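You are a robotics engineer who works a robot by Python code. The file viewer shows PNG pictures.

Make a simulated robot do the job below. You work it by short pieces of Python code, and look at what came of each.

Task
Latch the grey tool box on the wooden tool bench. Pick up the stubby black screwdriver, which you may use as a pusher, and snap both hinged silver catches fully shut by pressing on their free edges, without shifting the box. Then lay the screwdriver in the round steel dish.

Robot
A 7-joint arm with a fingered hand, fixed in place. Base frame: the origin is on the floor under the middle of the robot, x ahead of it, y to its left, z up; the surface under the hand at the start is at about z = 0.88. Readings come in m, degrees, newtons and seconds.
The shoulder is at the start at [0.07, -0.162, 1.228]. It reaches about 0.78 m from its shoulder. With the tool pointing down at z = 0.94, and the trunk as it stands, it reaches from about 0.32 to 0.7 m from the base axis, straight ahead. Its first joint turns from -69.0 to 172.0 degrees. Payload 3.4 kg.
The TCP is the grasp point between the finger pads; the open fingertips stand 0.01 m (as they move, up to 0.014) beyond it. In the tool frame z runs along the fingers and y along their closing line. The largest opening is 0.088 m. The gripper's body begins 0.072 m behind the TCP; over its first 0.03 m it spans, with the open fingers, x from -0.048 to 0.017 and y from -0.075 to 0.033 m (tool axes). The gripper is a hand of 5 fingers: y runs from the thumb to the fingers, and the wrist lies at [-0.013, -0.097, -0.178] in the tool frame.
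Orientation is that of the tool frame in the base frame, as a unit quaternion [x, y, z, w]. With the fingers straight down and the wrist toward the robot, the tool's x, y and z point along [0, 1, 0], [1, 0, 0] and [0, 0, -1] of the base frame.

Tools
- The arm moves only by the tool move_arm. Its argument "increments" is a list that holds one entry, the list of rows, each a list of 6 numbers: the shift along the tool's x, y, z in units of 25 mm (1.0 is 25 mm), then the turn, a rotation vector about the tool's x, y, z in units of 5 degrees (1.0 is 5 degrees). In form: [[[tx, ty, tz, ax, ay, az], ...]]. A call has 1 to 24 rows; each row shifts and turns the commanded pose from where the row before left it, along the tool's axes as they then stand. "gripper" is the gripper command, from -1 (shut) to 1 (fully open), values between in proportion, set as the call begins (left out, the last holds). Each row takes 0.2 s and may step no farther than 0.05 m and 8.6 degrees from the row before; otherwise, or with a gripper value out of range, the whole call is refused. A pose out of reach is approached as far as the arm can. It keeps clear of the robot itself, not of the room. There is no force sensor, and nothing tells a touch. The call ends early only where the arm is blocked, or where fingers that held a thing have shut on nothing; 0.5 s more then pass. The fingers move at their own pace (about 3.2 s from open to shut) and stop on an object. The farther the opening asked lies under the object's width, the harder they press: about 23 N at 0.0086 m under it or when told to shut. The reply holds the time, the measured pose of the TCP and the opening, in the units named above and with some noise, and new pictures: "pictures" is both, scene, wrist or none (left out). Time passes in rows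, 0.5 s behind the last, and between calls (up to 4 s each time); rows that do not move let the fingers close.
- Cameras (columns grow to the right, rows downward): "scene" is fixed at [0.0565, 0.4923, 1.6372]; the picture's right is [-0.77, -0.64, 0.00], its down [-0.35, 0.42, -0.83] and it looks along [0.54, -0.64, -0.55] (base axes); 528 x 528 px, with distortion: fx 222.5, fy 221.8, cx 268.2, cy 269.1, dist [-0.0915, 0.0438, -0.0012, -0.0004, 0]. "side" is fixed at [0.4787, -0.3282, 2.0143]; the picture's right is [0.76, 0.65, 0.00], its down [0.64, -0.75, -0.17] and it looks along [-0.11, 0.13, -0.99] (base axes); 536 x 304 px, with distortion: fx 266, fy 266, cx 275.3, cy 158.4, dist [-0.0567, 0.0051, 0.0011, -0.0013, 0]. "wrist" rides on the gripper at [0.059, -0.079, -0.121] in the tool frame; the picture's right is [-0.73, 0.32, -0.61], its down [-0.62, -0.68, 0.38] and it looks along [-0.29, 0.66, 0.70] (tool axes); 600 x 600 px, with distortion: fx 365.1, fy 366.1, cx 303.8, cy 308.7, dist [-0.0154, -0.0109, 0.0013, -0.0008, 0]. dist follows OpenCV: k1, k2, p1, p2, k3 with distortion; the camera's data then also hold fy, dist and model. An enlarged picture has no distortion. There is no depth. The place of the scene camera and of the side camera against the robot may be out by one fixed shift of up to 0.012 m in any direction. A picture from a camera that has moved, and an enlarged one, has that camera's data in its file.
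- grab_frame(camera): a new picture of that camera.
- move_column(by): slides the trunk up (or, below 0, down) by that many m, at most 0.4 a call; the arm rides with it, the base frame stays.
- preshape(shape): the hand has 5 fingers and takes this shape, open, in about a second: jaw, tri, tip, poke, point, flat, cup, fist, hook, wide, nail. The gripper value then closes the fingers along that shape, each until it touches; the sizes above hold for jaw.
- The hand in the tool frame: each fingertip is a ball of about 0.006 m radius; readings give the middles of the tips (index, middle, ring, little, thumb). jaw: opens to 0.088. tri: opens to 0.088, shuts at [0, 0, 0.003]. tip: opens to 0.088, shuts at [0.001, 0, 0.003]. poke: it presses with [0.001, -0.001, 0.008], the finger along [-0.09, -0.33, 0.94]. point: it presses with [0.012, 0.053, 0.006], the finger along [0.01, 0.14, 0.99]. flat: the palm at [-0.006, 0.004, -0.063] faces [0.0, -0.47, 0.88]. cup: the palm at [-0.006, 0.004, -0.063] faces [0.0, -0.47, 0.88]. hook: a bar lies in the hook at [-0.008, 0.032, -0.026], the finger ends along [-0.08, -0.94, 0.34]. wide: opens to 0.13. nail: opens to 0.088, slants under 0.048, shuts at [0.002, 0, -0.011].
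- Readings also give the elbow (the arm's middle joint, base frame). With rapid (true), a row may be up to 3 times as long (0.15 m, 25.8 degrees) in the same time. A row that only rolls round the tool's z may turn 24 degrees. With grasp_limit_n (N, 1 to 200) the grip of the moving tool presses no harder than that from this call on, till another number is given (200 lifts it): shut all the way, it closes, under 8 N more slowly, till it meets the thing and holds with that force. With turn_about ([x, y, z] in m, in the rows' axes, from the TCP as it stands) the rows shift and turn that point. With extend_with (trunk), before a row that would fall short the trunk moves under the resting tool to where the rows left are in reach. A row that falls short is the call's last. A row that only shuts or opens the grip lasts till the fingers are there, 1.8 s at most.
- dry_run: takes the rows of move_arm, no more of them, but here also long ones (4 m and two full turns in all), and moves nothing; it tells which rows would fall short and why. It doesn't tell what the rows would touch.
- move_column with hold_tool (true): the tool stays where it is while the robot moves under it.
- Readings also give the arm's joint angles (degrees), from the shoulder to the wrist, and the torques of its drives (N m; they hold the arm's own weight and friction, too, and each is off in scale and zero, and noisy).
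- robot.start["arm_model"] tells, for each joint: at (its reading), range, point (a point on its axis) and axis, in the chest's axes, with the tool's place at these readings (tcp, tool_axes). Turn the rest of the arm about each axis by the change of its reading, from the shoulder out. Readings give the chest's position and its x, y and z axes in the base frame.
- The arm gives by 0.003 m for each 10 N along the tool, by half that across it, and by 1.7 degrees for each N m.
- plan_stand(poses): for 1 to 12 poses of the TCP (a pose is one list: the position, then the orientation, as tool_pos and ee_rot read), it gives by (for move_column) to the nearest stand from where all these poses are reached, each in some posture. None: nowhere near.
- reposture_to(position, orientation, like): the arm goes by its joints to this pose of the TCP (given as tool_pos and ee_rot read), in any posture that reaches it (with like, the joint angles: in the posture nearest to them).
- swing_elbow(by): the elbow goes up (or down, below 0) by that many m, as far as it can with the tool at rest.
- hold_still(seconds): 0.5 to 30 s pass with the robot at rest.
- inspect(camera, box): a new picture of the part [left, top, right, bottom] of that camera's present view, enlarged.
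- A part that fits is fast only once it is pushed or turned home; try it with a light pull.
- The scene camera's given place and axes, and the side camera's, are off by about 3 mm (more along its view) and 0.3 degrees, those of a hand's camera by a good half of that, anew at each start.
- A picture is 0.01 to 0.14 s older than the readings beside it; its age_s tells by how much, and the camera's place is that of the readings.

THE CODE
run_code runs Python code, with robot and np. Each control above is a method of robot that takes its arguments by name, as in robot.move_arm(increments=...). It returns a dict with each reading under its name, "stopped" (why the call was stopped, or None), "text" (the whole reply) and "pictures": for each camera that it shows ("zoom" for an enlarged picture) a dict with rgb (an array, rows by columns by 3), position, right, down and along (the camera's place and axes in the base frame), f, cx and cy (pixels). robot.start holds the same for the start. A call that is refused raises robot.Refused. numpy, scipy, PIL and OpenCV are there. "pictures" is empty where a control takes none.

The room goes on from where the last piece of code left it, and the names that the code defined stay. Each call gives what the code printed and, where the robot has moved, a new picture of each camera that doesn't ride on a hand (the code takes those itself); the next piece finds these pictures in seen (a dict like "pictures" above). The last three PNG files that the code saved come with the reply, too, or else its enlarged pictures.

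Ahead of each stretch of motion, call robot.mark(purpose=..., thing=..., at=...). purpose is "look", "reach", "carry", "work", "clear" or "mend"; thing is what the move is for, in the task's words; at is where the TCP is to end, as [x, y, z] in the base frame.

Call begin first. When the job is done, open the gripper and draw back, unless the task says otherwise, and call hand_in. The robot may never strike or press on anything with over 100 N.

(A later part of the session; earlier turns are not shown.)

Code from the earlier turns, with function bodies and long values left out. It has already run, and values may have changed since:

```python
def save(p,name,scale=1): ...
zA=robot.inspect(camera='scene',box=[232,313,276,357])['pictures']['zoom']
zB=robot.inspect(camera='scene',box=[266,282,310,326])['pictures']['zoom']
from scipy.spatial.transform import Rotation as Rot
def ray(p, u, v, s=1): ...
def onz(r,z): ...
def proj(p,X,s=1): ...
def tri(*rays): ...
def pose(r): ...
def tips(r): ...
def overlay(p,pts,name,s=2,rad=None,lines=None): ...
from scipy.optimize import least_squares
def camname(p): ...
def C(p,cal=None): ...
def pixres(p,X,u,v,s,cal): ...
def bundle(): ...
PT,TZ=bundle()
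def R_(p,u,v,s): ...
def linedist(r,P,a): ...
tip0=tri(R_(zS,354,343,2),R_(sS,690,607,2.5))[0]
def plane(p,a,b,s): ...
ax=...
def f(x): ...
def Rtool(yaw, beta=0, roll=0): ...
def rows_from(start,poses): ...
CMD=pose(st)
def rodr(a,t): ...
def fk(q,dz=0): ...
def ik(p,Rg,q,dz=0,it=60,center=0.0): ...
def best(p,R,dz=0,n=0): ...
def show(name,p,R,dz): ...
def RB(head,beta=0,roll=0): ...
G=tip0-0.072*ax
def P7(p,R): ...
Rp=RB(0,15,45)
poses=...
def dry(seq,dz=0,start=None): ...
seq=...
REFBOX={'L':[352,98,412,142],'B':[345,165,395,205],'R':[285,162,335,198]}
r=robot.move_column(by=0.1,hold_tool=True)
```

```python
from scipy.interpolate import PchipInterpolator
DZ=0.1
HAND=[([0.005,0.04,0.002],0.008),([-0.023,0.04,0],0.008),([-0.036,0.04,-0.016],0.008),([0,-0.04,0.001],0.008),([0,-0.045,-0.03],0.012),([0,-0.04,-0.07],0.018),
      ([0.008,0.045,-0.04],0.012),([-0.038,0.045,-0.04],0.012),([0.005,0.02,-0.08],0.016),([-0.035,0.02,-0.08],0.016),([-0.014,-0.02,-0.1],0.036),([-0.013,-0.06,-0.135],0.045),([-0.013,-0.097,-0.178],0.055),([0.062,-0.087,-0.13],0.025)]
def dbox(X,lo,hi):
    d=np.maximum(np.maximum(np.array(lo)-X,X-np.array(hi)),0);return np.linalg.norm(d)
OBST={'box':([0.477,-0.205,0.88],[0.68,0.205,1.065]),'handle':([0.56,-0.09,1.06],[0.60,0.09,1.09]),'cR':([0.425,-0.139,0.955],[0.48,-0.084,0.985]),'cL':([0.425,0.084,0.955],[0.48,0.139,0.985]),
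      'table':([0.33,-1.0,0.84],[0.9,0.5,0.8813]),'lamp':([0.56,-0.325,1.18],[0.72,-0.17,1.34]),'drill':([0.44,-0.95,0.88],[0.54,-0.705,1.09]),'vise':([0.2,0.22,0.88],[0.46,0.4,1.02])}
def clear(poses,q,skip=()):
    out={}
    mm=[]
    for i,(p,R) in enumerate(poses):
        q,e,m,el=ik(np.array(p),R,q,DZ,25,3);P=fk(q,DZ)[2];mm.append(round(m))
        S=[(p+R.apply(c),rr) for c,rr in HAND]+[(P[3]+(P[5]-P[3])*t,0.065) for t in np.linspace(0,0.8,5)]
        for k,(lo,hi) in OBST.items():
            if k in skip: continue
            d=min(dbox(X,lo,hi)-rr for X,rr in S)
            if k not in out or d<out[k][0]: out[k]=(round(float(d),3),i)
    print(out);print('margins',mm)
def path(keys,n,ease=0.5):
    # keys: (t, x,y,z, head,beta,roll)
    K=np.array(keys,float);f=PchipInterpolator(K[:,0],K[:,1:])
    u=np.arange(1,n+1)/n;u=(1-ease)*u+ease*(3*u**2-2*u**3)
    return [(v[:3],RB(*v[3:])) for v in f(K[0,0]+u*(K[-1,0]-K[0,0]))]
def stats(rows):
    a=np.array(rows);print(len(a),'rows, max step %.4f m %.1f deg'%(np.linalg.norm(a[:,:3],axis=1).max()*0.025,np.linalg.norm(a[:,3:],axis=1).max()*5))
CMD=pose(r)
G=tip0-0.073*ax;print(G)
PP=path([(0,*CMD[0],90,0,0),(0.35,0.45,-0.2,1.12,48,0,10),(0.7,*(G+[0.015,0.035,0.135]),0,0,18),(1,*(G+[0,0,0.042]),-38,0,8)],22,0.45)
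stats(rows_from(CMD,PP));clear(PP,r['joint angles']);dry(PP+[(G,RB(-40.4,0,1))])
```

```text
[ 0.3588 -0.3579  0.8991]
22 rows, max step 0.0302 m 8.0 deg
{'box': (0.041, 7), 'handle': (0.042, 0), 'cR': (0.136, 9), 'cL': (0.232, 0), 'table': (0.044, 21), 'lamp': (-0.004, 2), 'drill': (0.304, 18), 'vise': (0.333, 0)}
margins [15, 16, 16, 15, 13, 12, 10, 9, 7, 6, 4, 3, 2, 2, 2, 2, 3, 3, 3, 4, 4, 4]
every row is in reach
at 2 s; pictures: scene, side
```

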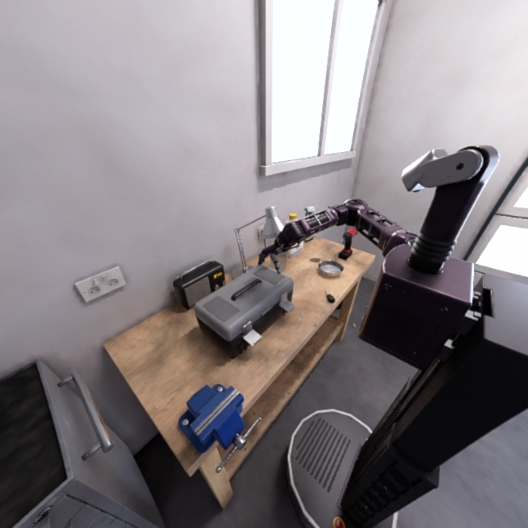

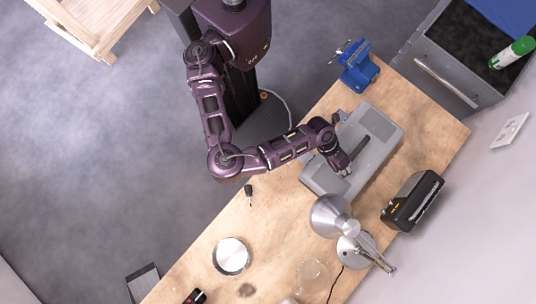

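```python
PP=path([(0,*CMD[0],90,0,0),(0.15,0.485,-0.118,1.132,73,0,4),(0.38,0.425,-0.21,1.11,45,0,11),(0.7,*(G+[0.018,0.04,0.125]),2,0,17),(1,*(G+[0,0,0.042]),-38,0,8)],22,0.45)
stats(rows_from(CMD,PP));clear(PP,r['joint angles'])
dl=min(np.linalg.norm(p+R.apply(c)-[0.635,-0.248,1.22])-0.08-rr for p,R in PP for c,rr in HAND);print('lamp sphere',dl)
d=robot.dry_run(increments=[rows_from(CMD,PP+[(G,RB(-40.4,0,1))])]);print(d['text'][:100])
LOG=[]
def go(poses,**kw):
    global CMD,r
    r=robot.move_arm(increments=[rows_from(CMD,poses)],**kw)
    CMD=(np.array(poses[-1][0]),poses[-1][1]);p,R=pose(r)
    print(r['text']);print('stopped',r['stopped'],'err mm',(p-CMD[0])*1000,'deg',np.degrees((R*CMD[1].inv()).as_rotvec()))
    LOG.append(r);return r
assert dl>0.03 and 'would fall short' not in d
robot.mark(purpose='reach',thing='stubby black screwdriver',at=[float(v) for v in G])
go(PP,gripper=0.45,pictures='wrist')
W1=r['pictures']['wrist']
overlay(C(W1),np.array([tip0,G,tip0-0.095*ax,PT['t_small']]),'o1.png',2)
```

```text
22 rows, max step 0.0278 m 7.7 deg
{'box': (0.036, 7), 'handle': (0.039, 1), 'cR': (0.128, 6), 'cL': (0.227, 0), 'table': (0.044, 21), 'lamp': (0.014, 2), 'drill': (0.305, 18), 'vise': (0.328, 1)}
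margins [14, 15, 15, 14, 13, 11, 10, 8, 7, 5, 4, 3, 3, 3, 3, 3, 3, 3, 4, 4, 4, 4]
lamp sphere 0.04249107667872262
every row is in reach
fingertips at the last pose, as now bent (base frame): [[0.328, -0.398, 0.896]
time_s: 7.7
tool_pos: [0.3572, -0.3581, 0.9419]
ee_rot: [0.944, -0.322, 0.023, -0.068]
gripper_width: 0.067
shape: jaw
fingertips: [[0.0048, 0.0381, 0.0038], [-0.009, 0.0379, 0.0029], [-0.0226, 0.0389, -0.0003], [-0.0345, 0.0384, -0.0123], [0.0003, -0.0382, 0.003]]
joint angles: [92.2, 59.0, -136.3, 104.1, -103.5, 75.7, -2.2]
joint torques: [8.21, 0.3, 3.96, -1.21, -0.1, 0.58, -0.1]
elbow: [0.2494, -0.4154, 1.3135]
joints allow a turn about the tool's z of: [200.0, -70.0]
trunk travel left (down, up): [-0.815, 0.125]
chest position: [0.001, -0.0033, 1.3278]
chest axes: [[1.0, 0.0, -0.0005], [0.0, 1.0, 0.0021], [0.0005, -0.0021, 1.0]]
stopped None err mm [-1.6122 -0.2129  0.7586] deg [ 0.197  -0.1263  0.3323]
at 8 s; pictures: scene, side, o1.png
```

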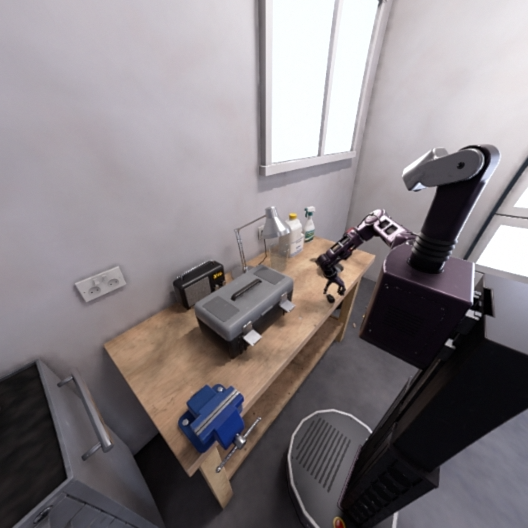

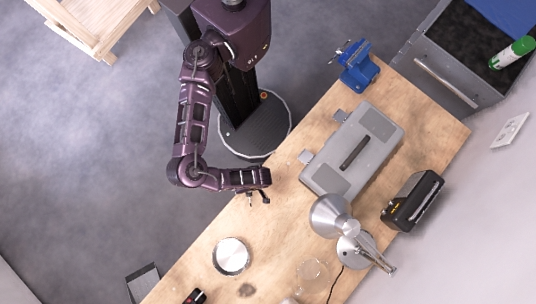

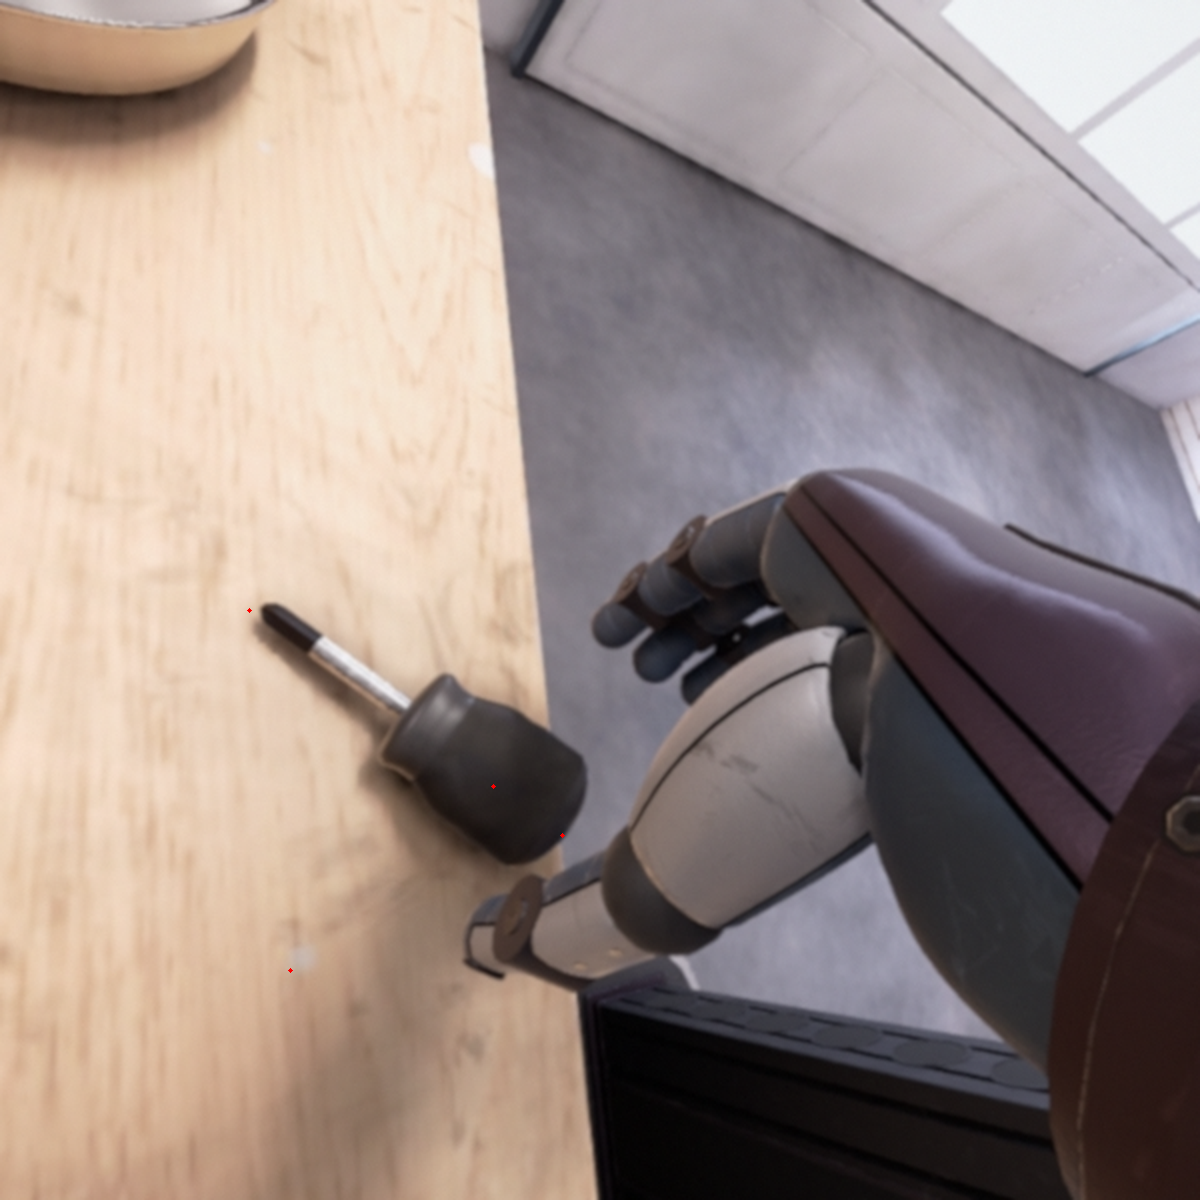

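```python
g=robot.grab_frame(camera='wrist');print(g['text']);W1=g['pictures']['wrist'];print(W1['position'],r['pictures']['wrist']['position'])
overlay(C(W1),np.array([tip0,G,tip0-0.095*ax,PT['t_small'],PT['t_c']]),'o1.png',2)
zH1=robot.inspect(camera='scene',box=[310,270,354,314])['pictures']['zoom']
overlay(C(zH1),tips(r),'o2.png',2,0.006)
sBox=robot.inspect(camera='side',box=[288,140,332,172])['pictures']['zoom'];save(sBox,'o3.png',2.5)
sBoxL=robot.inspect(camera='side',box=[320,100,364,132])['pictures']['zoom']
sFull=robot.inspect(camera='side',box=[285,90,415,210])['pictures']['zoom']
```

```text
taken
[ 0.4412 -0.3467  1.0719] [ 0.4412 -0.3467  1.0719]
at 8 s; pictures: o1.png, o2.png, o3.png
```

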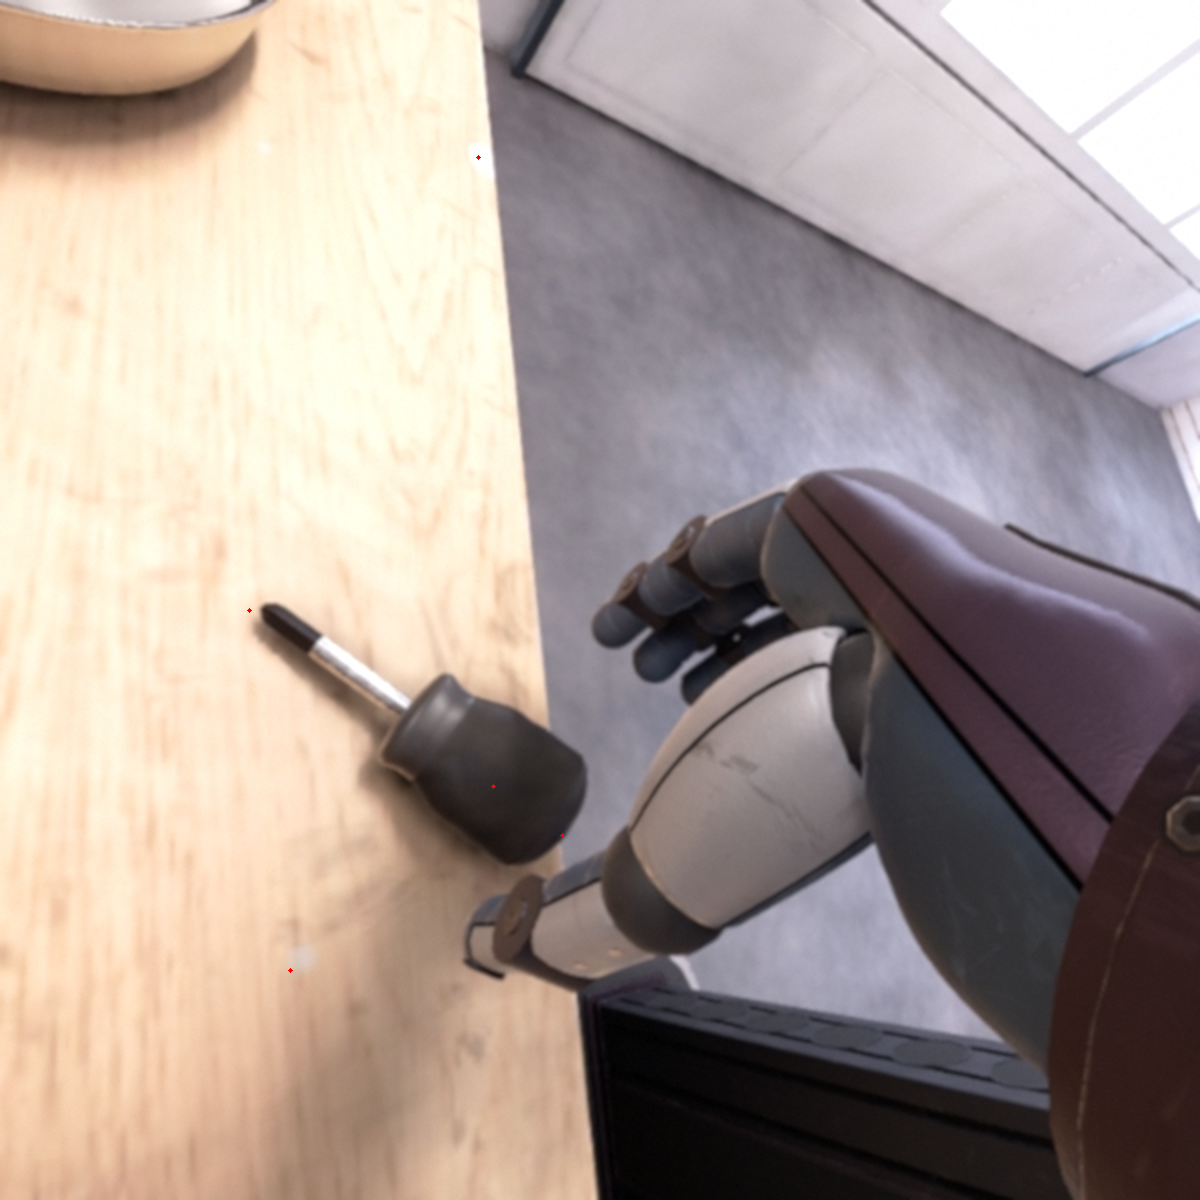

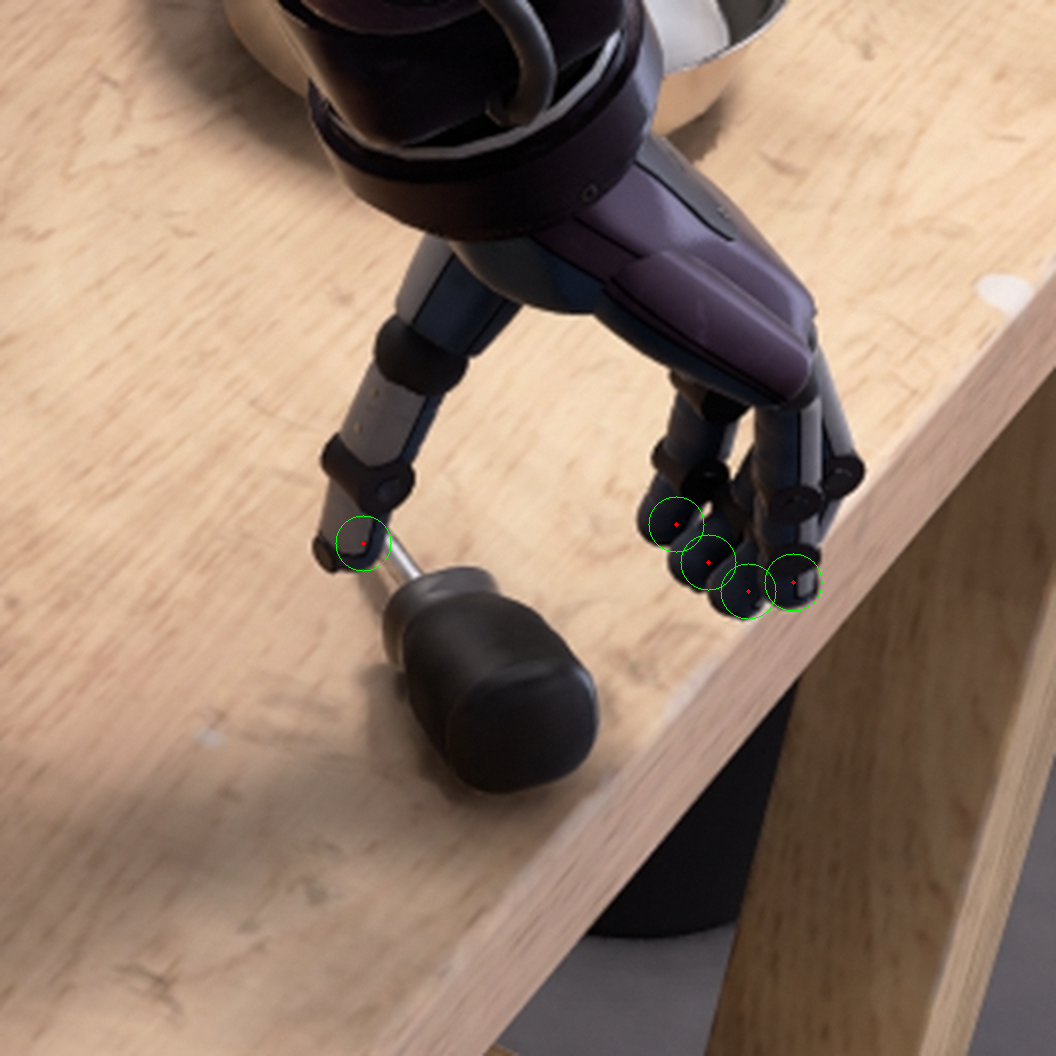

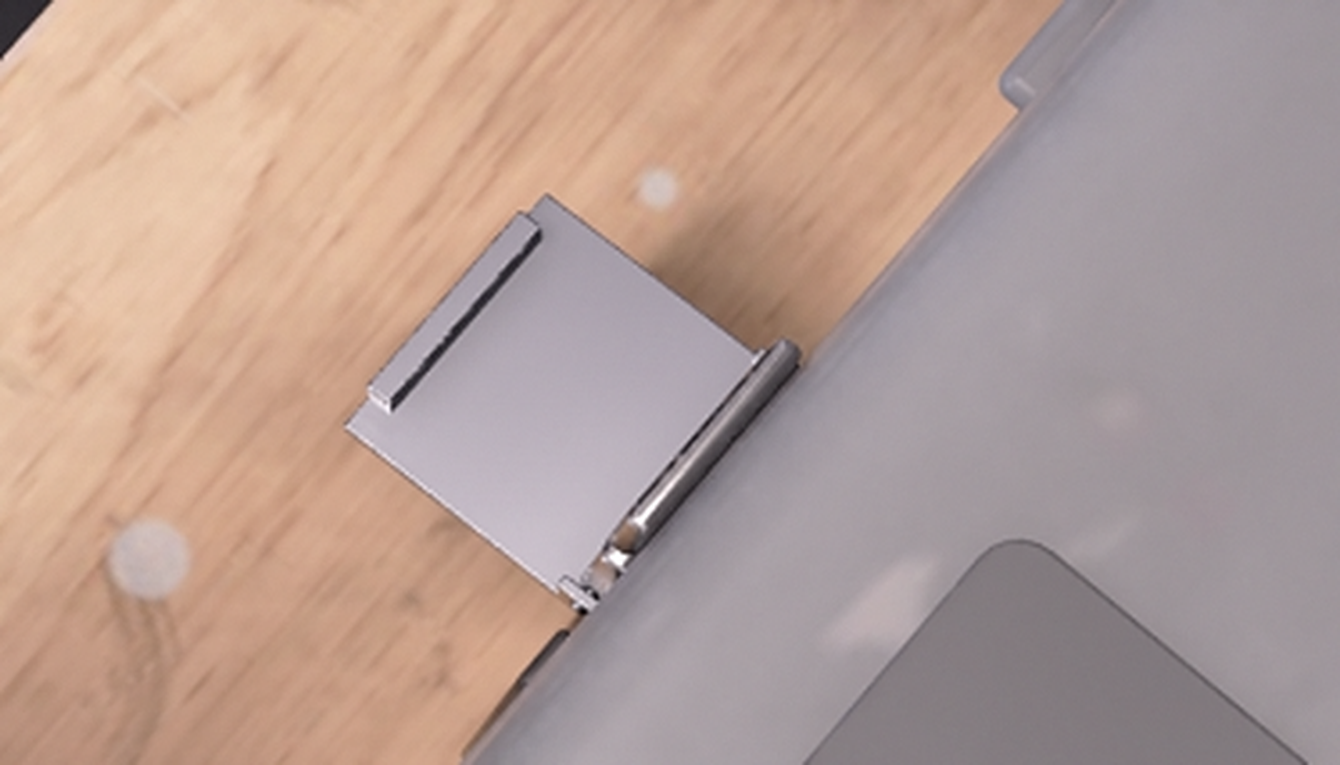

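```python
o1=onz(R_(W1,262,608,2),tip0[2])-tip0;o2=onz(R_(W1,302,958,2),TZ)-PT['t_small'];print(o1,o2)
print('handle mid',onz(R_(W1,549,808,2),0.9012),tip0-0.087*ax)
off=(o1+o2)/2
Gc=G+off-0.5*(pose(r)[0]-CMD[0])+[0,0,-0.0005];print(Gc)
PP=path([(0,*CMD[0],-38,0,8),(0.6,*(Gc+[0,0,0.016]),-40,0,3),(1,*Gc,-40.4,0,0.5)],5,0.7)
stats(rows_from(CMD,PP));dry(PP)
robot.mark(purpose='reach',thing='stubby black screwdriver',at=[float(v) for v in Gc])
go(PP,pictures='wrist')
W2=r['pictures']['wrist']
overlay(C(W2),np.vstack([tip0+off,G+off,tips(r)]),'o1.png',2)
z=robot.inspect(camera='scene',box=[310,274,354,318])['pictures']['zoom'];overlay(C(z),tips(r),'o2.png',2,0.006)
z=robot.inspect(camera='side',box=[215,170,285,210])['pictures']['zoom'];overlay(C(z),tips(r),'o3.png',2.5,0.006)
```

```text
[-0.0029 -0.0007  0.    ] [-0.0026 -0.002  -0.    ]
handle mid [ 0.3445 -0.3508  0.9012] [ 0.3483 -0.3489  0.9012]
[ 0.3569 -0.3591  0.8983]
5 rows, max step 0.0115 m 2.2 deg
every row is in reach
time_s: 9.0
tool_pos: [0.3549, -0.3584, 0.8994]
ee_rot: [0.939, -0.344, 0.0, -0.006]
gripper_width: 0.067
shape: jaw
fingertips: [[0.0048, 0.0381, 0.0038], [-0.009, 0.0379, 0.0029], [-0.0226, 0.0389, -0.0003], [-0.0345, 0.0384, -0.0123], [0.0003, -0.0382, 0.003]]
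joint angles: [83.4, 49.7, -135.8, 93.4, -100.2, 76.3, 0.5]
joint torques: [8.55, 0.73, 3.4, -1.72, -0.12, 0.51, -0.09]
elbow: [0.2802, -0.3827, 1.2838]
joints allow a turn about the tool's z of: [340.0, -80.0]
trunk travel left (down, up): [-0.815, 0.125]
chest position: [0.0012, -0.0031, 1.3278]
chest axes: [[1.0, 0.0, -0.0007], [0.0, 1.0, 0.0021], [0.0007, -0.0021, 1.0]]
stopped None err mm [-1.9652  0.7328  1.1488] deg [0.264  0.0861 0.1607]
at 9 s; pictures: scene, side, o1.png, o2.png, o3.png
```

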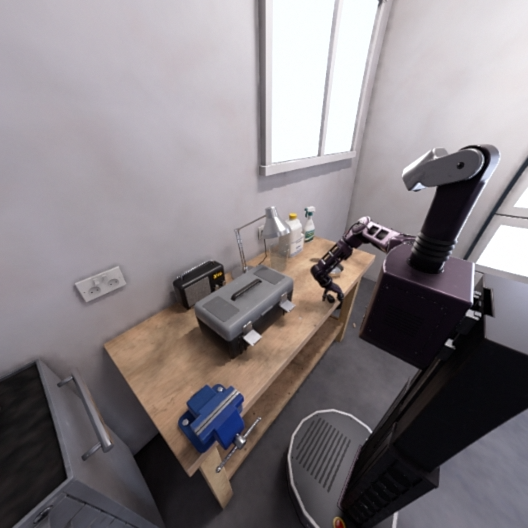

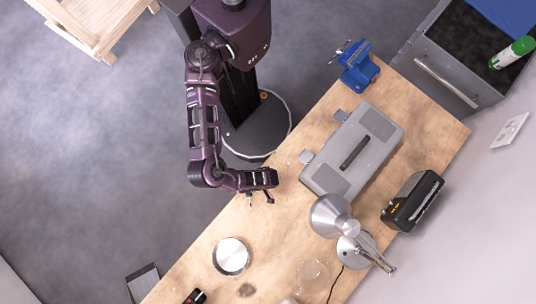

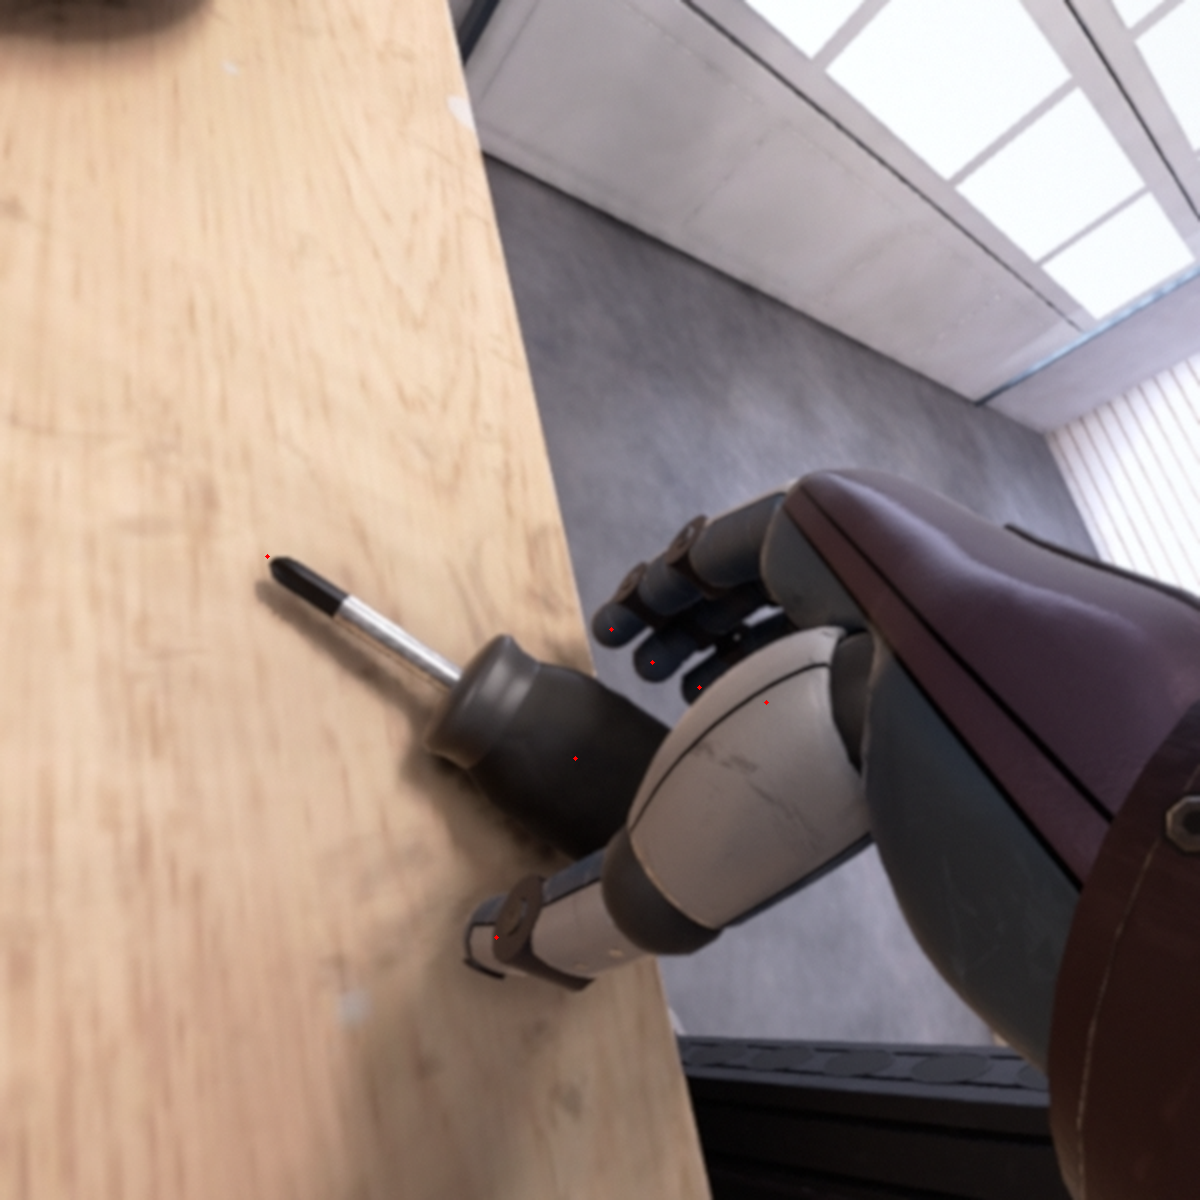

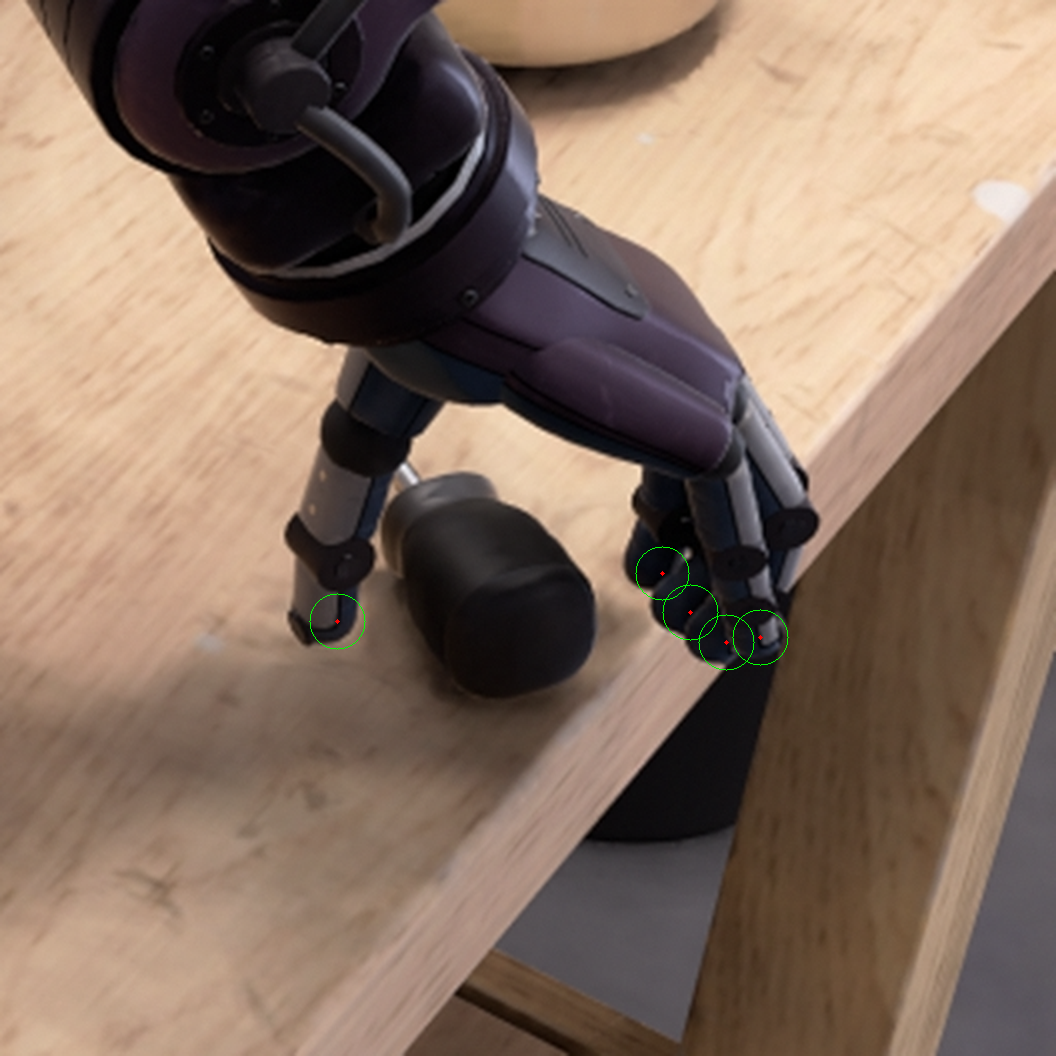

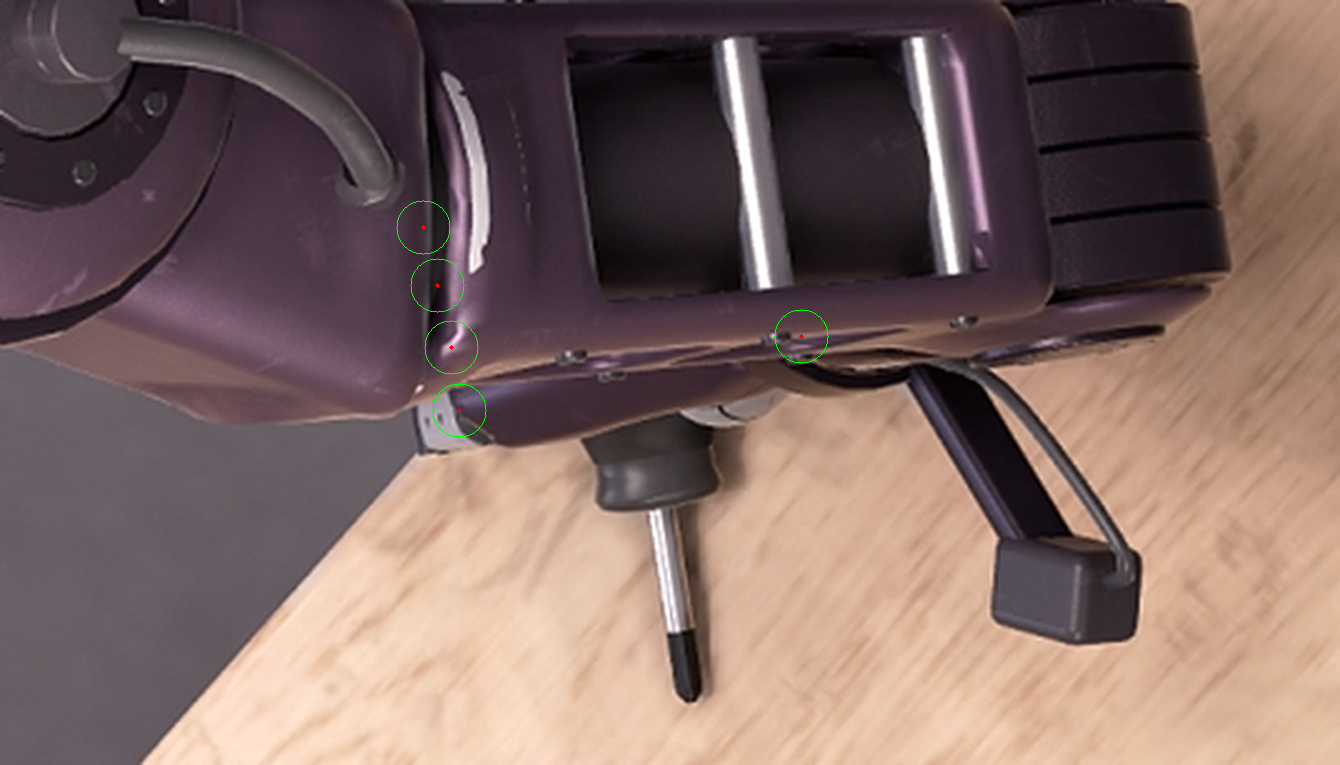

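```python
p,R=pose(r)
t=onz(R_(W2,270,562,2),tip0[2]-0.001);print('tip in tool',R.inv().apply(t-p))
robot.mark(purpose='reach',thing='stubby black screwdriver',at=[float(v) for v in Gc])
go([CMD],gripper=-1,pictures='wrist')
W3=r['pictures']['wrist']
overlay(C(W3),np.vstack([tip0+off,G+off,tips(r)]),'o1.png',2)
z3=robot.inspect(camera='scene',box=[310,274,354,318])['pictures']['zoom'];overlay(C(z3),tips(r),'o2.png',2)
s3=robot.inspect(camera='side',box=[215,170,285,210])['pictures']['zoom'];overlay(C(s3),tips(r),'o3.png',2.5,0.006)
```

```text
tip in tool [0.0727 0.0002 0.0117]
time_s: 11.7
tool_pos: [0.3548, -0.3583, 0.8996]
ee_rot: [0.939, -0.344, 0.0, -0.006]
gripper_width: 0.0206
shape: jaw
fingertips: [[0.0054, 0.0186, 0.0035], [-0.0089, 0.0175, 0.0035], [-0.0226, 0.0118, 0.0013], [-0.0359, 0.0117, -0.0104], [0.0001, -0.0217, 0.0018]]
joint angles: [83.4, 49.8, -135.8, 93.4, -100.2, 76.3, 0.5]
joint torques: [9.05, 1.53, 3.31, -1.81, -0.09, 0.6, -0.05]
elbow: [0.2796, -0.3852, 1.2796]
joints allow a turn about the tool's z of: [340.0, -80.0]
trunk travel left (down, up): [-0.815, 0.125]
chest position: [0.0011, -0.003, 1.3278]
chest axes: [[1.0, 0.0, -0.0006], [0.0, 1.0, 0.002], [0.0006, -0.002, 1.0]]
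stopped None err mm [-2.0652  0.8328  1.3488] deg [0.264  0.0861 0.1607]
at 12 s; pictures: scene, side, o1.png, o2.png, o3.png
```

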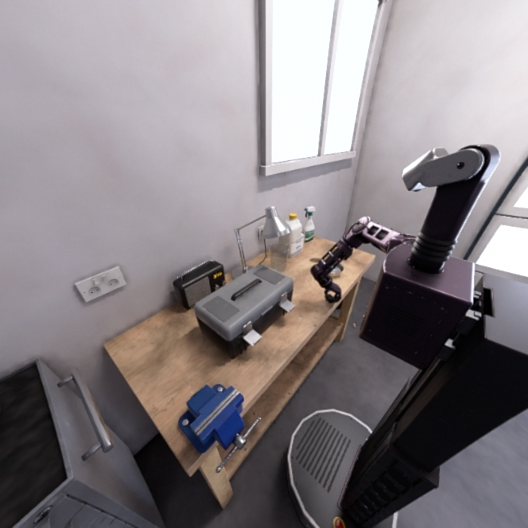

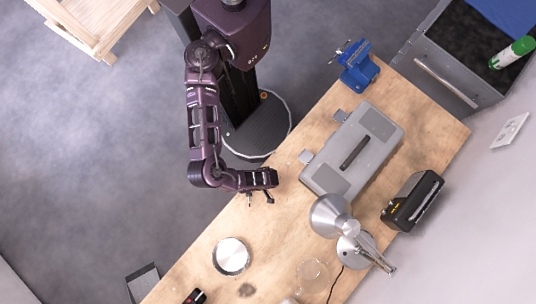

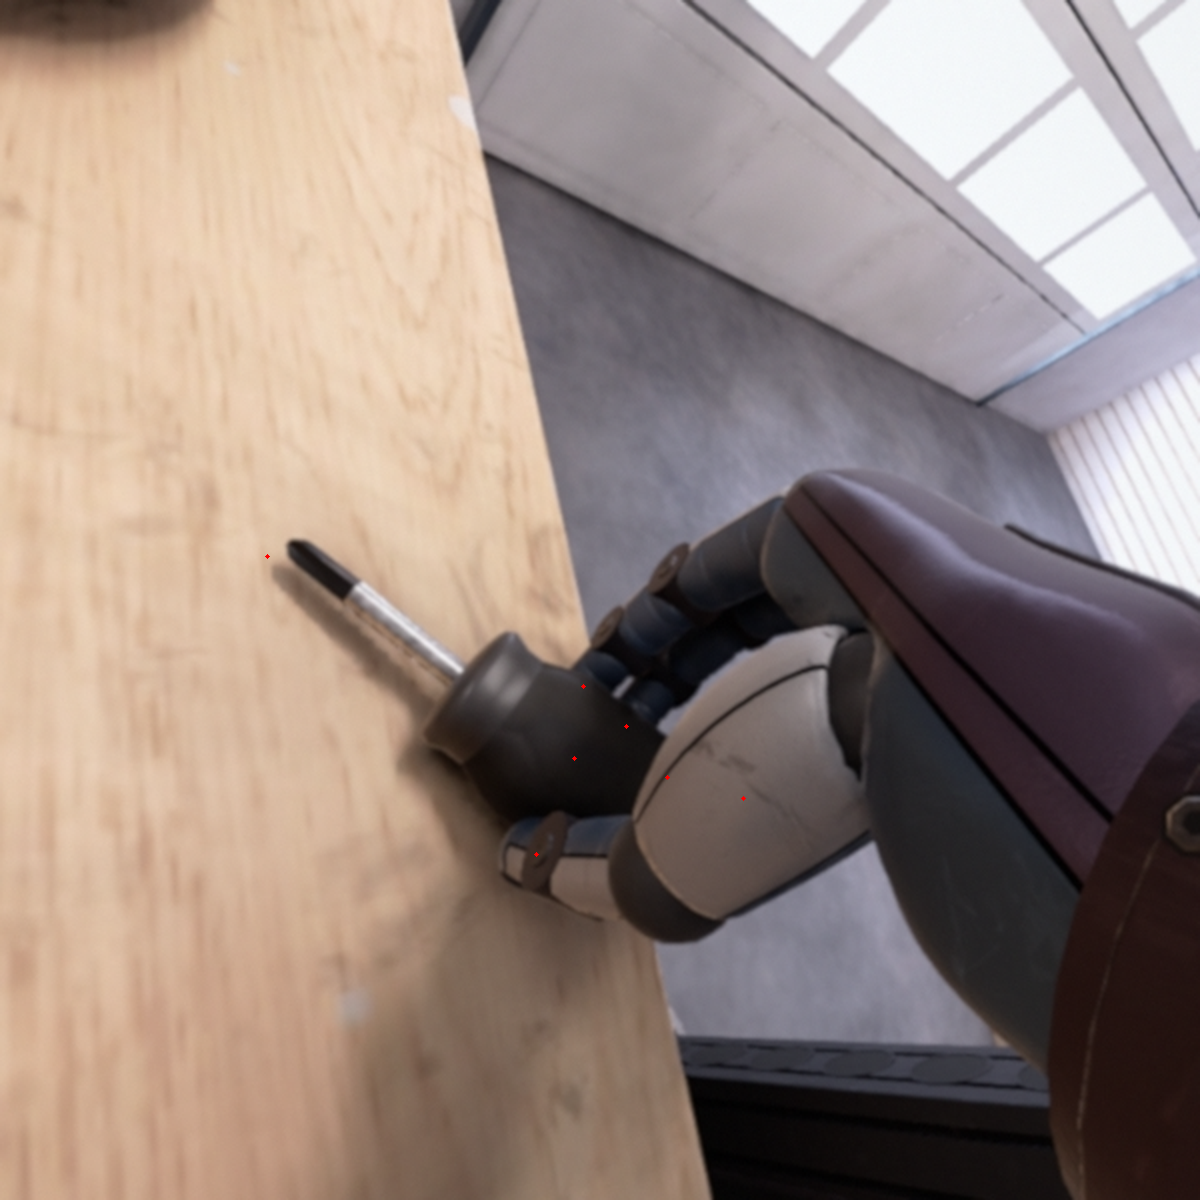

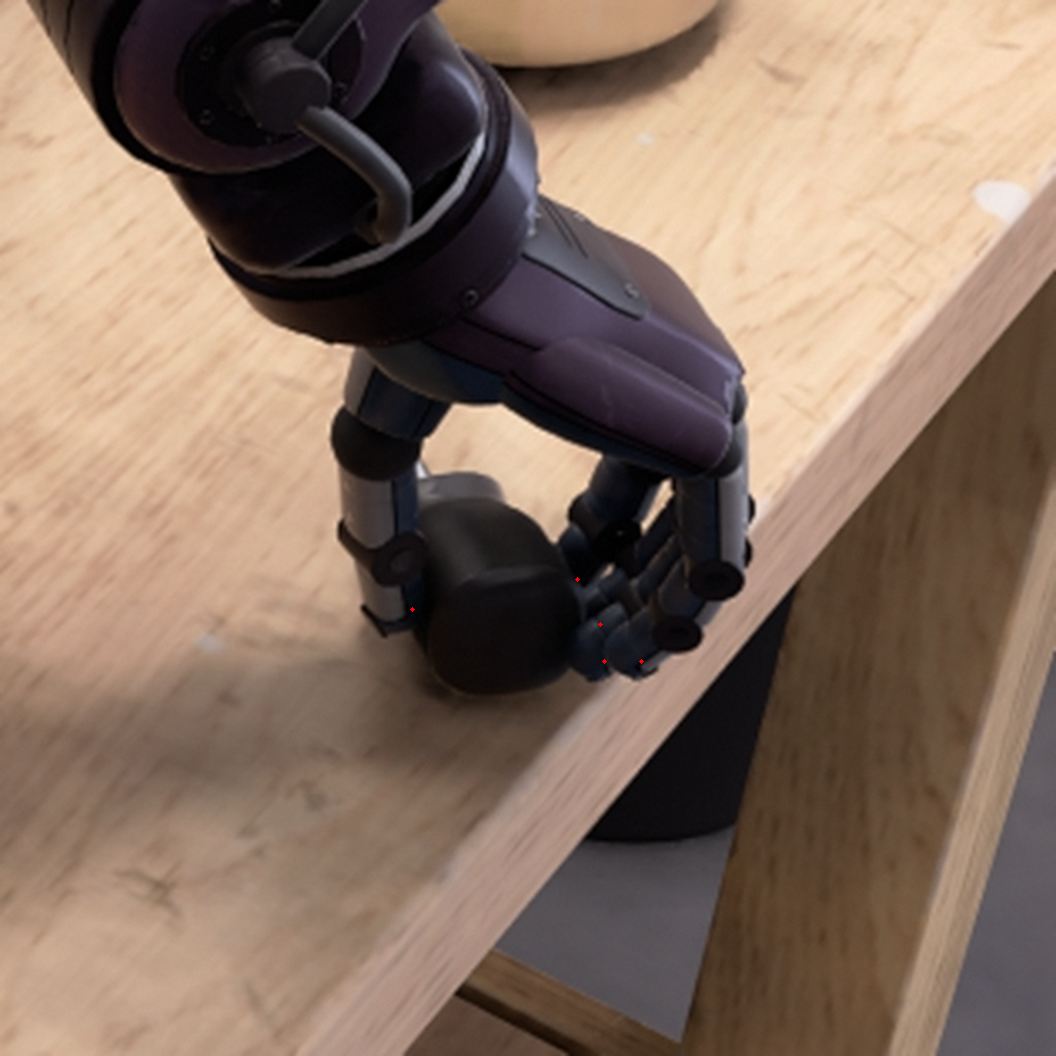

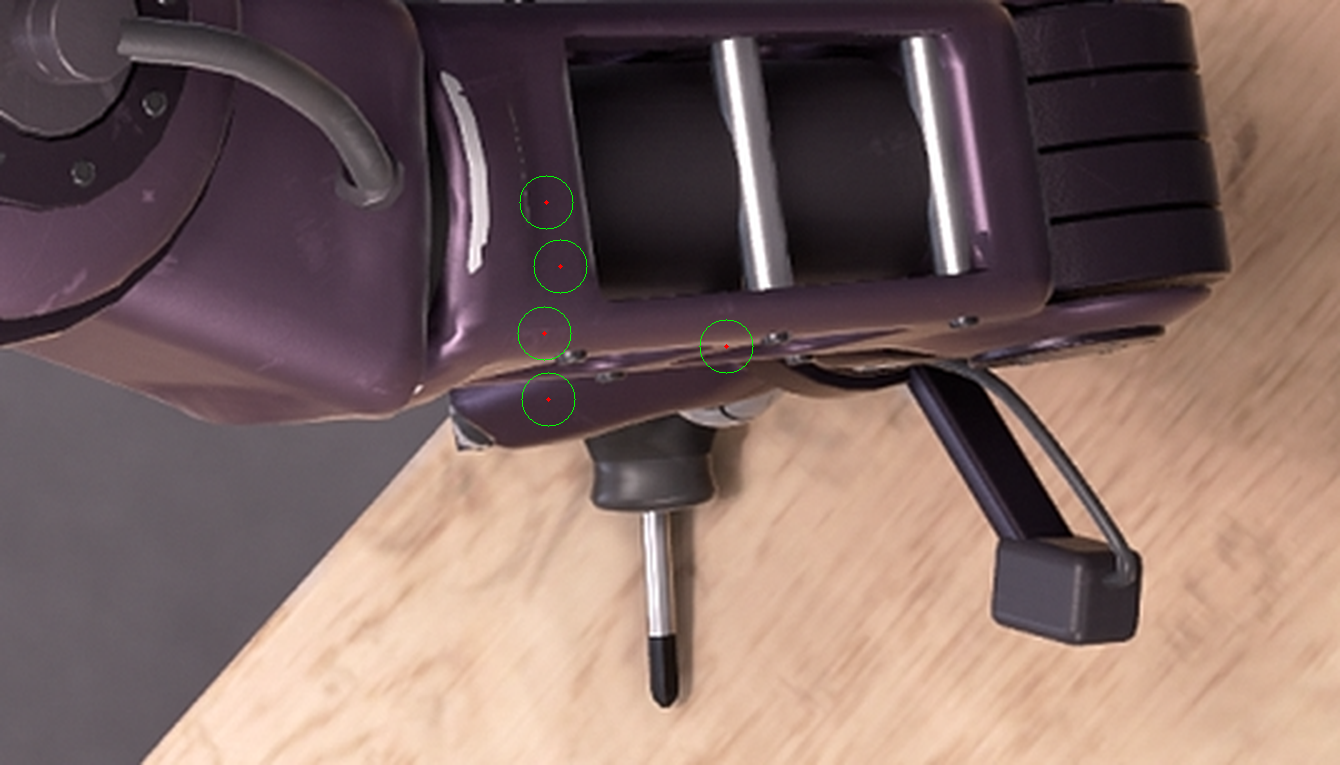

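```python
def sym(p,a,b,s,yc):
    def f(x): return np.r_[proj(C(p),[x[0],yc+x[2],x[1]],s)[0]-a,proj(C(p),[x[0],yc-x[2],x[1]],s)[0]-b]
    o=least_squares(f,[0.45,0.97,0.02],x_scale=0.001);return o.x,o.fun.round(1)
YL=0.1122;YR=-0.1116
for nm,p,yc,L in(('L',zA,YL,{'free':((493,780),(719,570)),'tabbot':((541,769),(659,657)),'liptop':((524,731),(697,574)),'lipin':((507,713),(677,557)),'root':((284,588),(513,394)),'pin':((262,557),(499,358)),'keeper':((285,330),(457,195))}),
               ('R',zB,YR,{'free':((547,722),(712,567)),'tabbot':((575,724),(664,641)),'liptop':((573,676),(699,561)),'root':((345,572),(518,427)),'pin':((328,546),(507,396)),'keeper':((372,330),(497,233))})):
    for k,(a,b) in L.items(): print(nm,k,*sym(p,a,b,2,yc))
p,R=pose(r)
tw=onz(R_(W3,288,545,2),tip0[2]-0.001);TIP=R.inv().apply(tw-p);print('TIP',TIP)
n1=plane(W3,(288,545),(460,674),2);n2=plane(s3,(665,708),(655,513),2.5);a=np.cross(n1,n2);a/=np.linalg.norm(a);a=R.inv().apply(a);AX=a*np.sign(a[0]);print('AX',AX)
```

```text
L free [0.4269 0.9694 0.026 ] [ 0.6  0.6 -0.6 -0.6]
L tabbot [0.4289 0.9583 0.0138] [-0.1 -0.1  0.1  0.1]
L liptop [0.426  0.9753 0.0196] [ 1.2  1.3 -1.3 -1.3]
L lipin [0.4298 0.9763 0.0194] [ 0.5  0.5 -0.5 -0.6]
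L root [0.4712 0.9782 0.0258] [ 1.4  1.6 -1.5 -1.7]
L pin [0.4749 0.9834 0.0266] [ 1.4  1.6 -1.4 -1.7]
L keeper [0.4741 1.0282 0.0185] [ 1.8  2.2 -1.8 -2.2]
R free [0.4272 0.9681 0.026 ] [ 0.  0. -0. -0.]
R tabbot [0.4288 0.9574 0.014 ] [ 0.3  0.3 -0.3 -0.3]
R liptop [0.4264 0.9748 0.0196] [ 0.7  0.8 -0.7 -0.8]
R root [0.472  0.9768 0.0263] [ 1.4  1.7 -1.5 -1.7]
R pin [0.4754 0.9818 0.0272] [ 1.1  1.3 -1.2 -1.4]
R keeper [0.4741 1.0274 0.0183] [ 1.6  1.9 -1.6 -2. ]
TIP [0.0726 0.0057 0.0118]
AX [0.977  0.1034 0.1863]
at 12 s; pictures: none, as the robot has not moved
```

```python
def align(AX): return Rot.align_vectors([AX],[[1,0,0]])[0]
def RS(head,beta,roll): return RB(head,beta,roll)*align(AX).inv()
def path2(keys,n,ease=0.5,pt=None):
    pt=TIP if pt is None else np.array(pt)
    R0=keys[0][2];K=np.array([np.r_[t,p,(R*R0.inv()).as_rotvec()] for t,p,R in keys]);f=PchipInterpolator(K[:,0],K[:,1:])
    u=np.arange(1,n+1)/n;u=(1-ease)*u+ease*(3*u**2-2*u**3);out=[]
    for v in f(K[0,0]+u*(K[-1,0]-K[0,0])):
        R=Rot.from_rotvec(v[3:])*R0;out.append((v[:3]-R.apply(pt),R))
    return out
def tipof(P): return P[0]+P[1].apply(TIP)
PIN=np.array([0.4752,0,0.982])
def arcpt(phi,y,rad=0.0418): return np.array([PIN[0]-rad*np.sin(np.radians(phi)),y,PIN[2]+rad*np.cos(np.radians(phi))])
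t0=tipof(CMD)
PP=path2([(0,t0,CMD[1]),(0.22,t0+[0.002,0.014,0.036],RB(-36,5,9)),(0.65,[0.425,-0.22,0.943],RS(-8,9,38)),(1,[0.437,YR,0.947],RS(0,13,48))],18,0.55)
ARC=[(arcpt(ph,YR)-RS(0,b,48).apply(TIP),RS(0,b,48)) for ph,b in ((110,14),(80,14),(50,12),(25,8),(7,5))]
stats(rows_from(CMD,PP));clear(PP,r['joint angles']);clear(ARC,r['joint angles'],skip=('cR',))
d=robot.dry_run(increments=[rows_from(CMD,PP+ARC)]);print(d['text'][:200])
print(np.array([np.r_[tipof(P),P[0]] for P in PP]))
```

```text
18 rows, max step 0.0286 m 9.2 deg
{'box': (0.05, 0), 'handle': (0.188, 17), 'cR': (0.058, 17), 'cL': (0.174, 17), 'table': (0.001, 16), 'lamp': (0.124, 0), 'drill': (0.312, 0), 'vise': (0.296, 17)}
margins [5, 5, 5, 5, 6, 7, 9, 12, 15, 11, 6, 3, 2, 0, 0, 0, 0, 1]
{'box': (0.06, 4), 'handle': (0.159, 4), 'cL': (0.173, 4), 'table': (0.021, 0), 'lamp': (0.126, 4), 'drill': (0.324, 0), 'vise': (0.296, 2)}
margins [0, 1, 8, 10, 13]
every row is in reach
fingertips at the last pose, as now bent (base frame): [[0.403, -0.12, 1.001], [0.39, -0.12, 0.997], [0.374, -0.116, 1.0], [0.359, -0.124, 1.002], [0.391, -0.095, 1.029]]
[[ 0.4086 -0.4101  0.8925  0.3565 -0.359   0.9035]
 [ 0.4088 -0.4087  0.9002  0.356  -0.3582  0.9103]
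 [ 0.4092 -0.4059  0.9088  0.3552 -0.3564  0.9177]
 [ 0.4098 -0.4014  0.917   0.3543 -0.3535  0.9246]
 [ 0.4106 -0.3955  0.9231  0.3532 -0.3495  0.929 ]
 [ 0.4119 -0.3815  0.9277  0.3516 -0.3393  0.9315]
 [ 0.4139 -0.3569  0.932   0.3498 -0.3204  0.9328]
 [ 0.4164 -0.3245  0.9357  0.3487 -0.2953  0.9327]
 [ 0.4192 -0.2883  0.9388  0.349  -0.2668  0.9315]
 [ 0.4221 -0.2531  0.9411  0.3507 -0.2383  0.9299]
 [ 0.4247 -0.2236  0.9428  0.353  -0.2133  0.9288]
 [ 0.427  -0.2002  0.944   0.3552 -0.1927  0.9285]
 [ 0.4291 -0.179   0.945   0.3575 -0.1739  0.9281]
 [ 0.4312 -0.1603  0.9459  0.3597 -0.1571  0.9277]
 [ 0.433  -0.144   0.9464  0.3617 -0.1422  0.9275]
 [ 0.4346 -0.1305  0.9468  0.3634 -0.1296  0.9275]
 [ 0.436  -0.1196  0.947   0.3648 -0.1192  0.9276]
 [ 0.437  -0.1116  0.947   0.3658 -0.1114  0.9277]]
at 12 s; pictures: scene, side
```

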